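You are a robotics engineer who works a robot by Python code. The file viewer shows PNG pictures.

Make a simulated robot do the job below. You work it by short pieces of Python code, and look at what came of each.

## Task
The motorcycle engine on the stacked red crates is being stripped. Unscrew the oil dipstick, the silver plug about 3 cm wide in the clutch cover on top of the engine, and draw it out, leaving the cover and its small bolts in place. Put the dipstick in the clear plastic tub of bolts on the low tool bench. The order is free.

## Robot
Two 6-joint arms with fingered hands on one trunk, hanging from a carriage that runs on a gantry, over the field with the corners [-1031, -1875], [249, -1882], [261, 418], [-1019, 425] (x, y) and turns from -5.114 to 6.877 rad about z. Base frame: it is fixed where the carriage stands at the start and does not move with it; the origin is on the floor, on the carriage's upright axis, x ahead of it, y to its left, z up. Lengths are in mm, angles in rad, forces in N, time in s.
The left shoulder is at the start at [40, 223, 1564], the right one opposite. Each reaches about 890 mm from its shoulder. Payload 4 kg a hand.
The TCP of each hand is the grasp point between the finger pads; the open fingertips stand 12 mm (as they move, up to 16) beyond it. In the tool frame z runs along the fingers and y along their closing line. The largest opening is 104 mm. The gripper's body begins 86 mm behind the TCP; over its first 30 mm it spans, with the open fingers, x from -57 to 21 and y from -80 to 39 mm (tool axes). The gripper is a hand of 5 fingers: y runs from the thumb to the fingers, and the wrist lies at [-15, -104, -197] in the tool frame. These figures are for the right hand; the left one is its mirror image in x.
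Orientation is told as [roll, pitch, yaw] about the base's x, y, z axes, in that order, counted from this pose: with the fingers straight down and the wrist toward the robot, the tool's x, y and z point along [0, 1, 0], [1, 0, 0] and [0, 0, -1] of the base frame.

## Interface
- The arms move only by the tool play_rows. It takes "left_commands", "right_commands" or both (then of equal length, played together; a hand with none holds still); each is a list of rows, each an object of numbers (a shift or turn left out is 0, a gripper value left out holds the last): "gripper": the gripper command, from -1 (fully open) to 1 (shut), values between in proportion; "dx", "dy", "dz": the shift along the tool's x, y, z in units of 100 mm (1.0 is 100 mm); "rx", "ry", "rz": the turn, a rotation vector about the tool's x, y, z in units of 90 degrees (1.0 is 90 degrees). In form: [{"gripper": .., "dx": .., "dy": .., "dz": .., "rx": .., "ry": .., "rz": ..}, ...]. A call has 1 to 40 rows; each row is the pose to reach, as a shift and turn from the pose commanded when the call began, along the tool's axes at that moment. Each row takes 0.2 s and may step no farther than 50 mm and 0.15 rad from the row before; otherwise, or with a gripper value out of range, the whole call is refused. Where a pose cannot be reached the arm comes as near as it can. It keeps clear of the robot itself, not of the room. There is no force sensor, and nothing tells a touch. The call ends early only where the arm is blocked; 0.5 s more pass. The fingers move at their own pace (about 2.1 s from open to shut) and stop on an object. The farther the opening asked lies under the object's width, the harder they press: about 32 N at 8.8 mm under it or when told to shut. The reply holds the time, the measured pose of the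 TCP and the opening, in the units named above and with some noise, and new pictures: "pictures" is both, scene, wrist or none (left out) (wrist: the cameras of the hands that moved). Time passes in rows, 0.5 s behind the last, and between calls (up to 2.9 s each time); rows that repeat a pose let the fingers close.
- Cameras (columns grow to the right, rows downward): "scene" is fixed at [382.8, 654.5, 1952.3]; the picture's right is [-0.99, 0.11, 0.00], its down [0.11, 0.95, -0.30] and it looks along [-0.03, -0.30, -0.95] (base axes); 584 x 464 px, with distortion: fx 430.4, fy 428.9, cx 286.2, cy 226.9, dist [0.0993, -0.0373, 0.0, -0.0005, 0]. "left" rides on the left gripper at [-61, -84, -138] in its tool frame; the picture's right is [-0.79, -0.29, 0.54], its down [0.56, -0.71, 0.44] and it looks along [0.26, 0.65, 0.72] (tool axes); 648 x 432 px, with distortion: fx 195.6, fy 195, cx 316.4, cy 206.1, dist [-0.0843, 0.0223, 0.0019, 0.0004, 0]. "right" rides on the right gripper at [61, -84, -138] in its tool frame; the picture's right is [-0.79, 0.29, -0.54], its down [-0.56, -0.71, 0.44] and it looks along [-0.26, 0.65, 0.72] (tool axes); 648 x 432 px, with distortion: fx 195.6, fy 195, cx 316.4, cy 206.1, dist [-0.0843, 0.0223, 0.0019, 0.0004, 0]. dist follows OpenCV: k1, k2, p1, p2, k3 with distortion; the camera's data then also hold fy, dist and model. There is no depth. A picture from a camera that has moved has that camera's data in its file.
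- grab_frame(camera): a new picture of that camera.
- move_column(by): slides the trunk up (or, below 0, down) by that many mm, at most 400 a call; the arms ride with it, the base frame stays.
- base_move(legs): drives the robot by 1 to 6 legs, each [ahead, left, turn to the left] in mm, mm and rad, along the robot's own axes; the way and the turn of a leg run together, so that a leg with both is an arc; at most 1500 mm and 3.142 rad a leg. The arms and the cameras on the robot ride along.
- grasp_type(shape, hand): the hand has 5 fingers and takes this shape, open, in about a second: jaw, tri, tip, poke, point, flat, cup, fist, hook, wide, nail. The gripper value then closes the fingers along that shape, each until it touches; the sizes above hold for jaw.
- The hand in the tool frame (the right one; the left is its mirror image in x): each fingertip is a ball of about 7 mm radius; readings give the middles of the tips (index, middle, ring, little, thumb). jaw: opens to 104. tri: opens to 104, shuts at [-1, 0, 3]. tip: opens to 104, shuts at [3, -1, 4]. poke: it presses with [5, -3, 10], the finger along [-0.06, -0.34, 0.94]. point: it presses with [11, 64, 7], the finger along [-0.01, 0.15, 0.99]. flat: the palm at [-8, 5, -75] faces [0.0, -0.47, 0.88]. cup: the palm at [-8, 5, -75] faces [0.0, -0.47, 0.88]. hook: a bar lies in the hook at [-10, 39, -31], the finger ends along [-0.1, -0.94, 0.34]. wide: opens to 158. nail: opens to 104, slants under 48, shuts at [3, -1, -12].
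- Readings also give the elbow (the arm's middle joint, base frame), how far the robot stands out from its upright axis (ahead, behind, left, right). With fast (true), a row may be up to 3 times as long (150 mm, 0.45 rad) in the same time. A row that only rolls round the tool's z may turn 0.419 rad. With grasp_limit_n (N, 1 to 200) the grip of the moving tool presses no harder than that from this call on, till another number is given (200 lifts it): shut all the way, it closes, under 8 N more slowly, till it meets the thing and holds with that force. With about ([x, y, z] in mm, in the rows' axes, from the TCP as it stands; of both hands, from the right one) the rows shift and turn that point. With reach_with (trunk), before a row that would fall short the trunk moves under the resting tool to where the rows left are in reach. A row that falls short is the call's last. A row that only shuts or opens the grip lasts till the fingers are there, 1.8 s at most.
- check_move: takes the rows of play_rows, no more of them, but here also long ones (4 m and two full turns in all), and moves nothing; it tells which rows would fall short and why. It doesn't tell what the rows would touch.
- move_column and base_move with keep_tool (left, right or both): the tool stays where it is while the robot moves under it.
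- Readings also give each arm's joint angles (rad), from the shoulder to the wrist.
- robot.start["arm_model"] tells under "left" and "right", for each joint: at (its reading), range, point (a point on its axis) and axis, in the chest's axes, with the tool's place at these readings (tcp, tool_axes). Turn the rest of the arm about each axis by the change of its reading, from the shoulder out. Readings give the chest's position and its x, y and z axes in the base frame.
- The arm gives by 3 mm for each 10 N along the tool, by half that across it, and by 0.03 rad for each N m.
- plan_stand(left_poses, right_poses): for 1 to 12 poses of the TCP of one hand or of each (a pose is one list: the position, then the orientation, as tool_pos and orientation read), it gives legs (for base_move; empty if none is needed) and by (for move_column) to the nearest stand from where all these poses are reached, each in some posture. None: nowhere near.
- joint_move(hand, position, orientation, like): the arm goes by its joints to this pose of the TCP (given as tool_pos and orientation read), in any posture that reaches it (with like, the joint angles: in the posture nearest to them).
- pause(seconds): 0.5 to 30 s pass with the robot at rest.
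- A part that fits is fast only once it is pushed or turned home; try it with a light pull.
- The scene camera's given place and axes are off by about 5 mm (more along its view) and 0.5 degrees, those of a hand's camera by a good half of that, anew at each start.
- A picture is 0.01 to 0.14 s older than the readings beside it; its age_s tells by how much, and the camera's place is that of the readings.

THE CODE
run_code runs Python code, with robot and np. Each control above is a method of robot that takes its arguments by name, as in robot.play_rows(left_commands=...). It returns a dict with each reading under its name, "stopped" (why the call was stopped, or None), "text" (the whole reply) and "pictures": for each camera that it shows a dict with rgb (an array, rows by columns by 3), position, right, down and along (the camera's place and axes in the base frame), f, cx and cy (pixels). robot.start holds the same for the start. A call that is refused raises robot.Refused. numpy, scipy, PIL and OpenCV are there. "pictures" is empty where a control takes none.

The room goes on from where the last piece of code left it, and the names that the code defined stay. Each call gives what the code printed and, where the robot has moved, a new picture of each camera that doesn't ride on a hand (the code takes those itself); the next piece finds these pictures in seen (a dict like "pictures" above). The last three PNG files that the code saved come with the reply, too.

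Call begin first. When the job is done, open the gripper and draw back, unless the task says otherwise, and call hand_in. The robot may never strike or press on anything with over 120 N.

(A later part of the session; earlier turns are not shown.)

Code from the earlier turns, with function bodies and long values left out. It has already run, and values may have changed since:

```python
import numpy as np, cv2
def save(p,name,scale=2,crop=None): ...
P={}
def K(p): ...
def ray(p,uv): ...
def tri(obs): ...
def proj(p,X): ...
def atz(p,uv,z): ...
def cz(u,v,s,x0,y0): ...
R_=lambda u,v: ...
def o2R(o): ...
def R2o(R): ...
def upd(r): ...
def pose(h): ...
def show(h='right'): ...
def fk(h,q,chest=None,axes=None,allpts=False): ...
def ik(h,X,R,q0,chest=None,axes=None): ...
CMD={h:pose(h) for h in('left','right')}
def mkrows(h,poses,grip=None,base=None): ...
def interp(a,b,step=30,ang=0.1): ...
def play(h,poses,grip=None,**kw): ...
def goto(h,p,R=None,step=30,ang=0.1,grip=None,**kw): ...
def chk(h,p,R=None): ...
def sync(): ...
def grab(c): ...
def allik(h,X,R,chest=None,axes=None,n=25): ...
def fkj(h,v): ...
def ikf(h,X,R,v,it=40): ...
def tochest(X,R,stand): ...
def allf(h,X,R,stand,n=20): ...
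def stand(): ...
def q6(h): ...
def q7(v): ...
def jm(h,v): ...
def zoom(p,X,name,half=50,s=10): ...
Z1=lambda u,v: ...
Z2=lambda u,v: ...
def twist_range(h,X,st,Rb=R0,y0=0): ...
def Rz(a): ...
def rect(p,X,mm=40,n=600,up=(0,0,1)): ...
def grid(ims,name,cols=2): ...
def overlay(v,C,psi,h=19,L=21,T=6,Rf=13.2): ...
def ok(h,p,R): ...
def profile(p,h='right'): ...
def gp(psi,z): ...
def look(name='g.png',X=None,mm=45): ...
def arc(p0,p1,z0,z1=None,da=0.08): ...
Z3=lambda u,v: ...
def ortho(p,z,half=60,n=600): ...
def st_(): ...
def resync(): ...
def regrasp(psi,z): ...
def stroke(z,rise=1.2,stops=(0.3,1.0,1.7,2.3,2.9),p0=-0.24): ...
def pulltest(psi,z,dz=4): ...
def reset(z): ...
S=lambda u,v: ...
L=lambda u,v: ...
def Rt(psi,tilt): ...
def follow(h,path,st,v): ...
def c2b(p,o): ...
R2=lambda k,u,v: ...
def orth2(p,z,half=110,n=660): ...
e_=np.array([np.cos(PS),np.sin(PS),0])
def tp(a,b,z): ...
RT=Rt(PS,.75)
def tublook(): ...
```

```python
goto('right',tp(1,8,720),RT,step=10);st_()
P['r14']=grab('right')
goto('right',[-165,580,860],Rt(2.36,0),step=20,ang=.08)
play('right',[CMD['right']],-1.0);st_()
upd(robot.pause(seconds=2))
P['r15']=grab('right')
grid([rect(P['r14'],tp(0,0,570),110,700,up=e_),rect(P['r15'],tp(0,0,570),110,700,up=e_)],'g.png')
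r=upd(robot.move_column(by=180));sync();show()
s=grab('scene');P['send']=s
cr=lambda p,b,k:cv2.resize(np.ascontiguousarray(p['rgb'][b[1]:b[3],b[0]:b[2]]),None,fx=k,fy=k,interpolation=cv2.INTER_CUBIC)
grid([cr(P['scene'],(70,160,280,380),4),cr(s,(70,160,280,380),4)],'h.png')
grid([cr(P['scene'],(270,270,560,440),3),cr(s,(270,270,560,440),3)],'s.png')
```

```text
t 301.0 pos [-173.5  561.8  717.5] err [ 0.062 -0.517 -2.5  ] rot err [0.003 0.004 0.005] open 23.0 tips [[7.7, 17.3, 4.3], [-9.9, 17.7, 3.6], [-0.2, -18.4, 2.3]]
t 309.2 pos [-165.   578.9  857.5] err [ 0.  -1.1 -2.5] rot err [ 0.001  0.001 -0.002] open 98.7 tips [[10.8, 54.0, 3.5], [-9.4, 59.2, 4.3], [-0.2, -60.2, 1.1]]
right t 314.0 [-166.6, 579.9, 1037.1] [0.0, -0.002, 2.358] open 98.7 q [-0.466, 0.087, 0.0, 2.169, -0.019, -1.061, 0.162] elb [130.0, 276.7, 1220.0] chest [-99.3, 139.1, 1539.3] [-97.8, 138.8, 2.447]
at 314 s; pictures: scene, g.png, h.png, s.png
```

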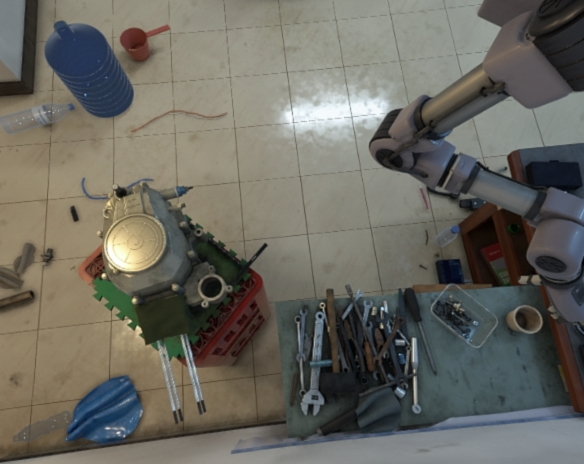

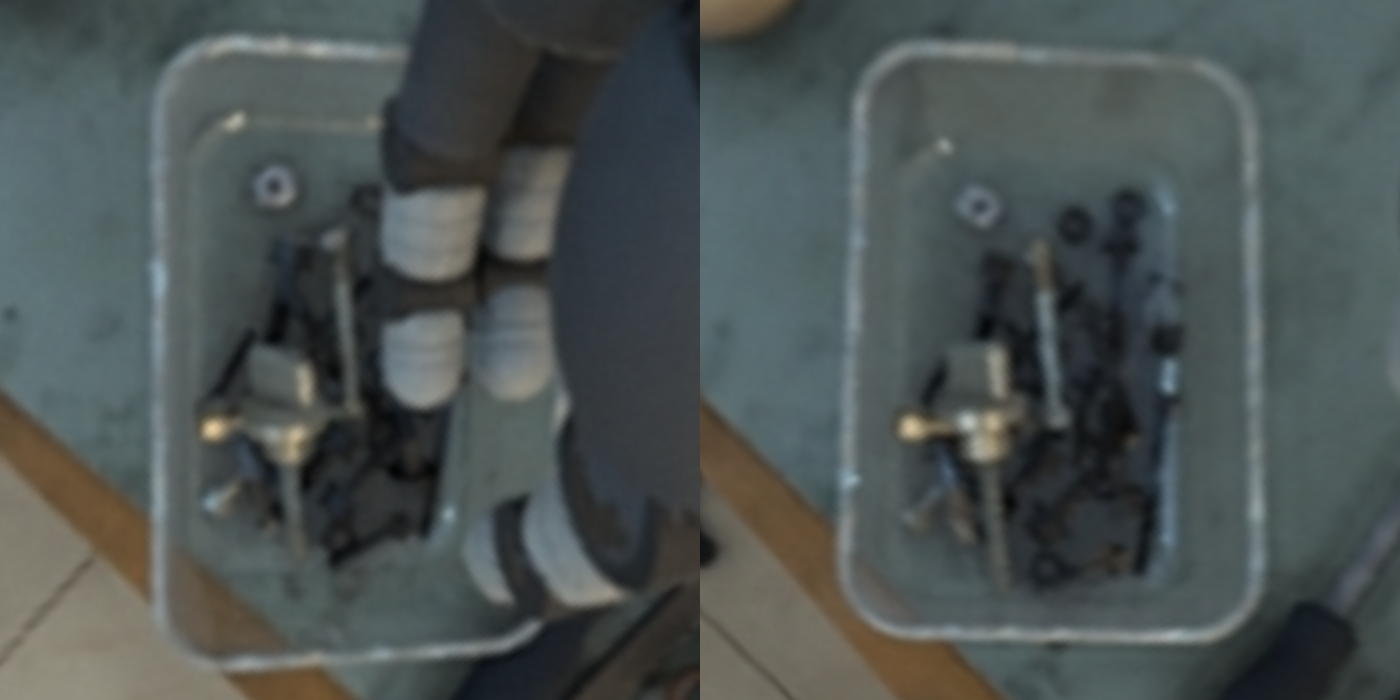

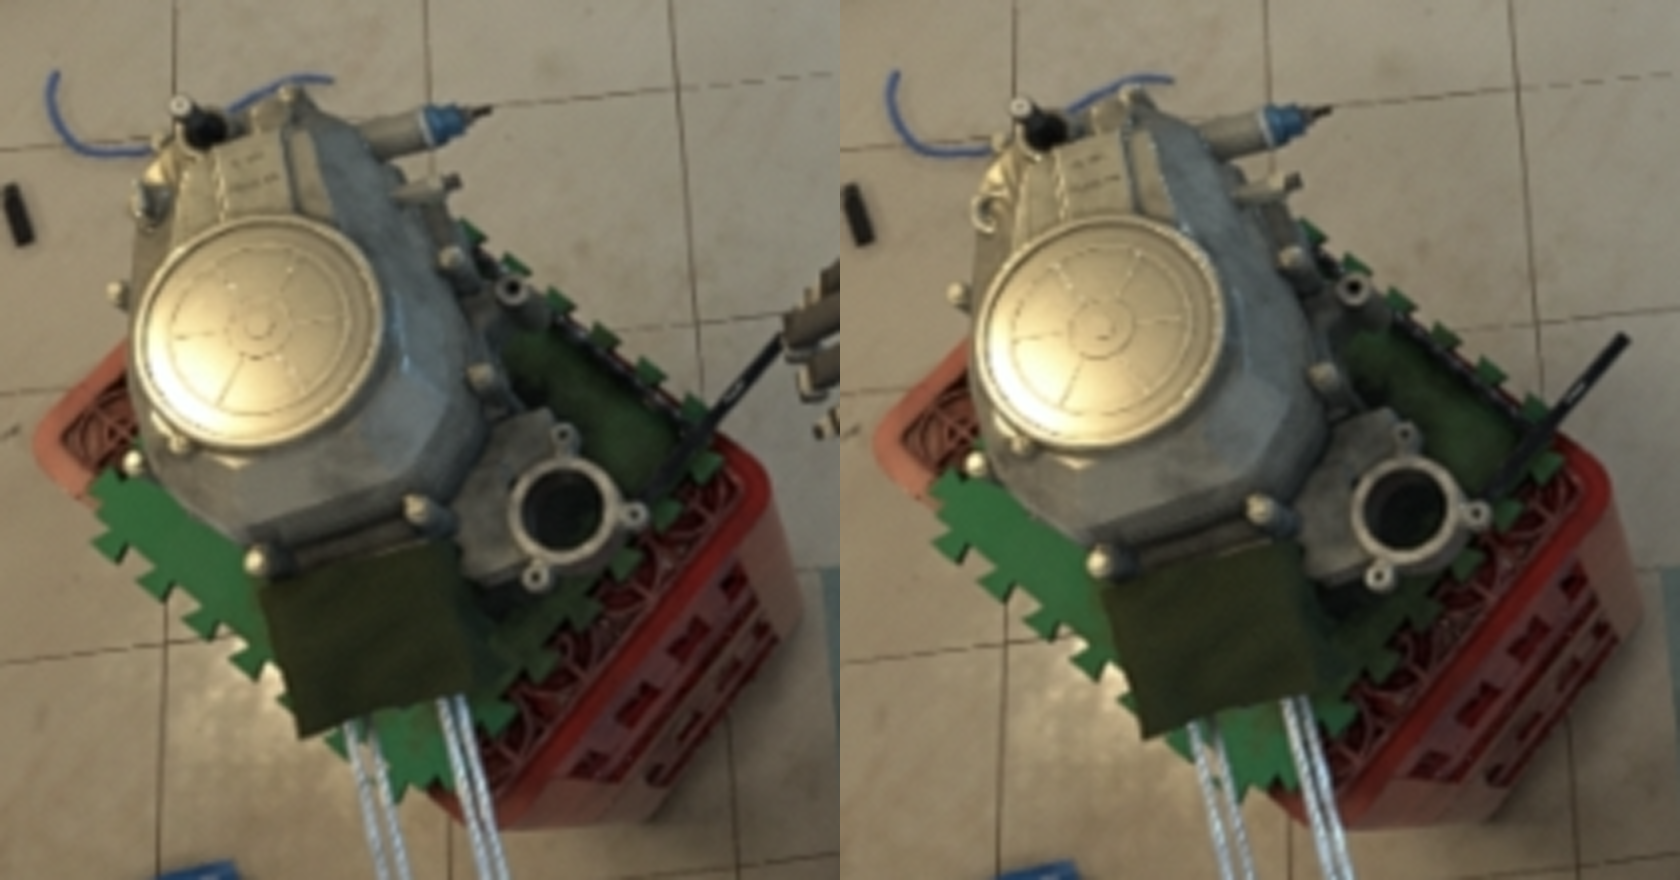

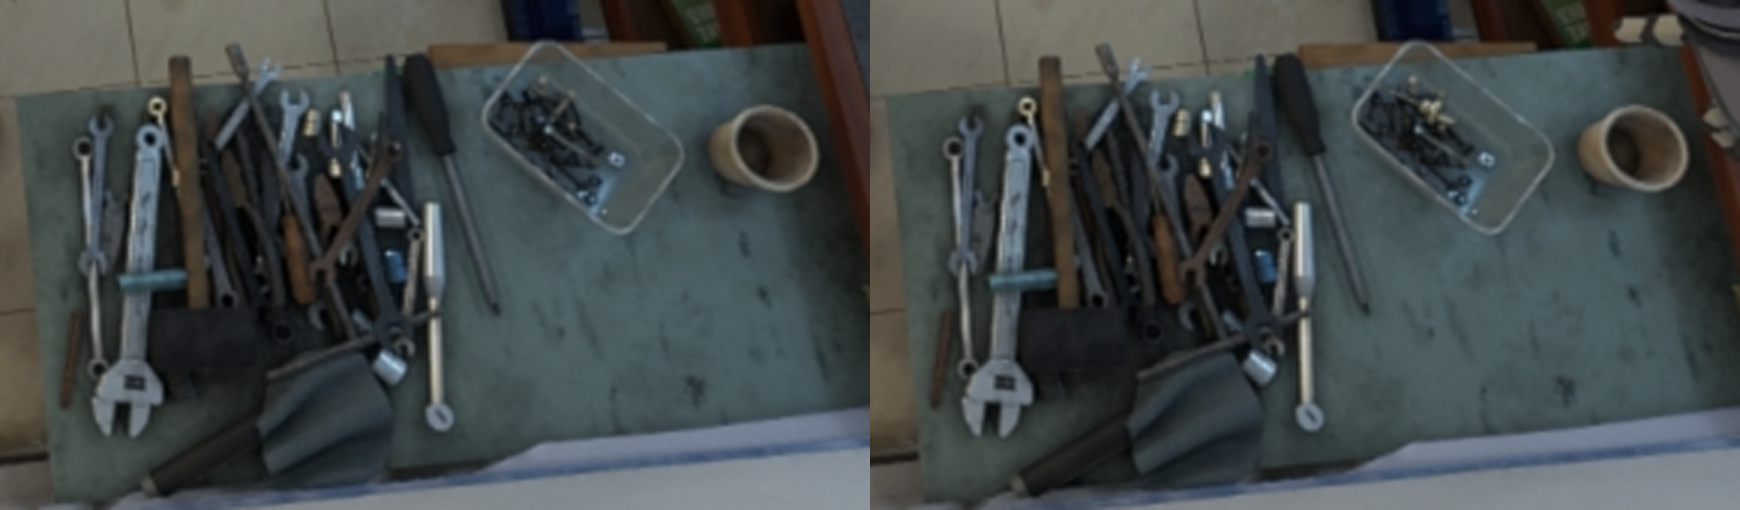

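Request:
hand_in()

```text
Handed in.
```

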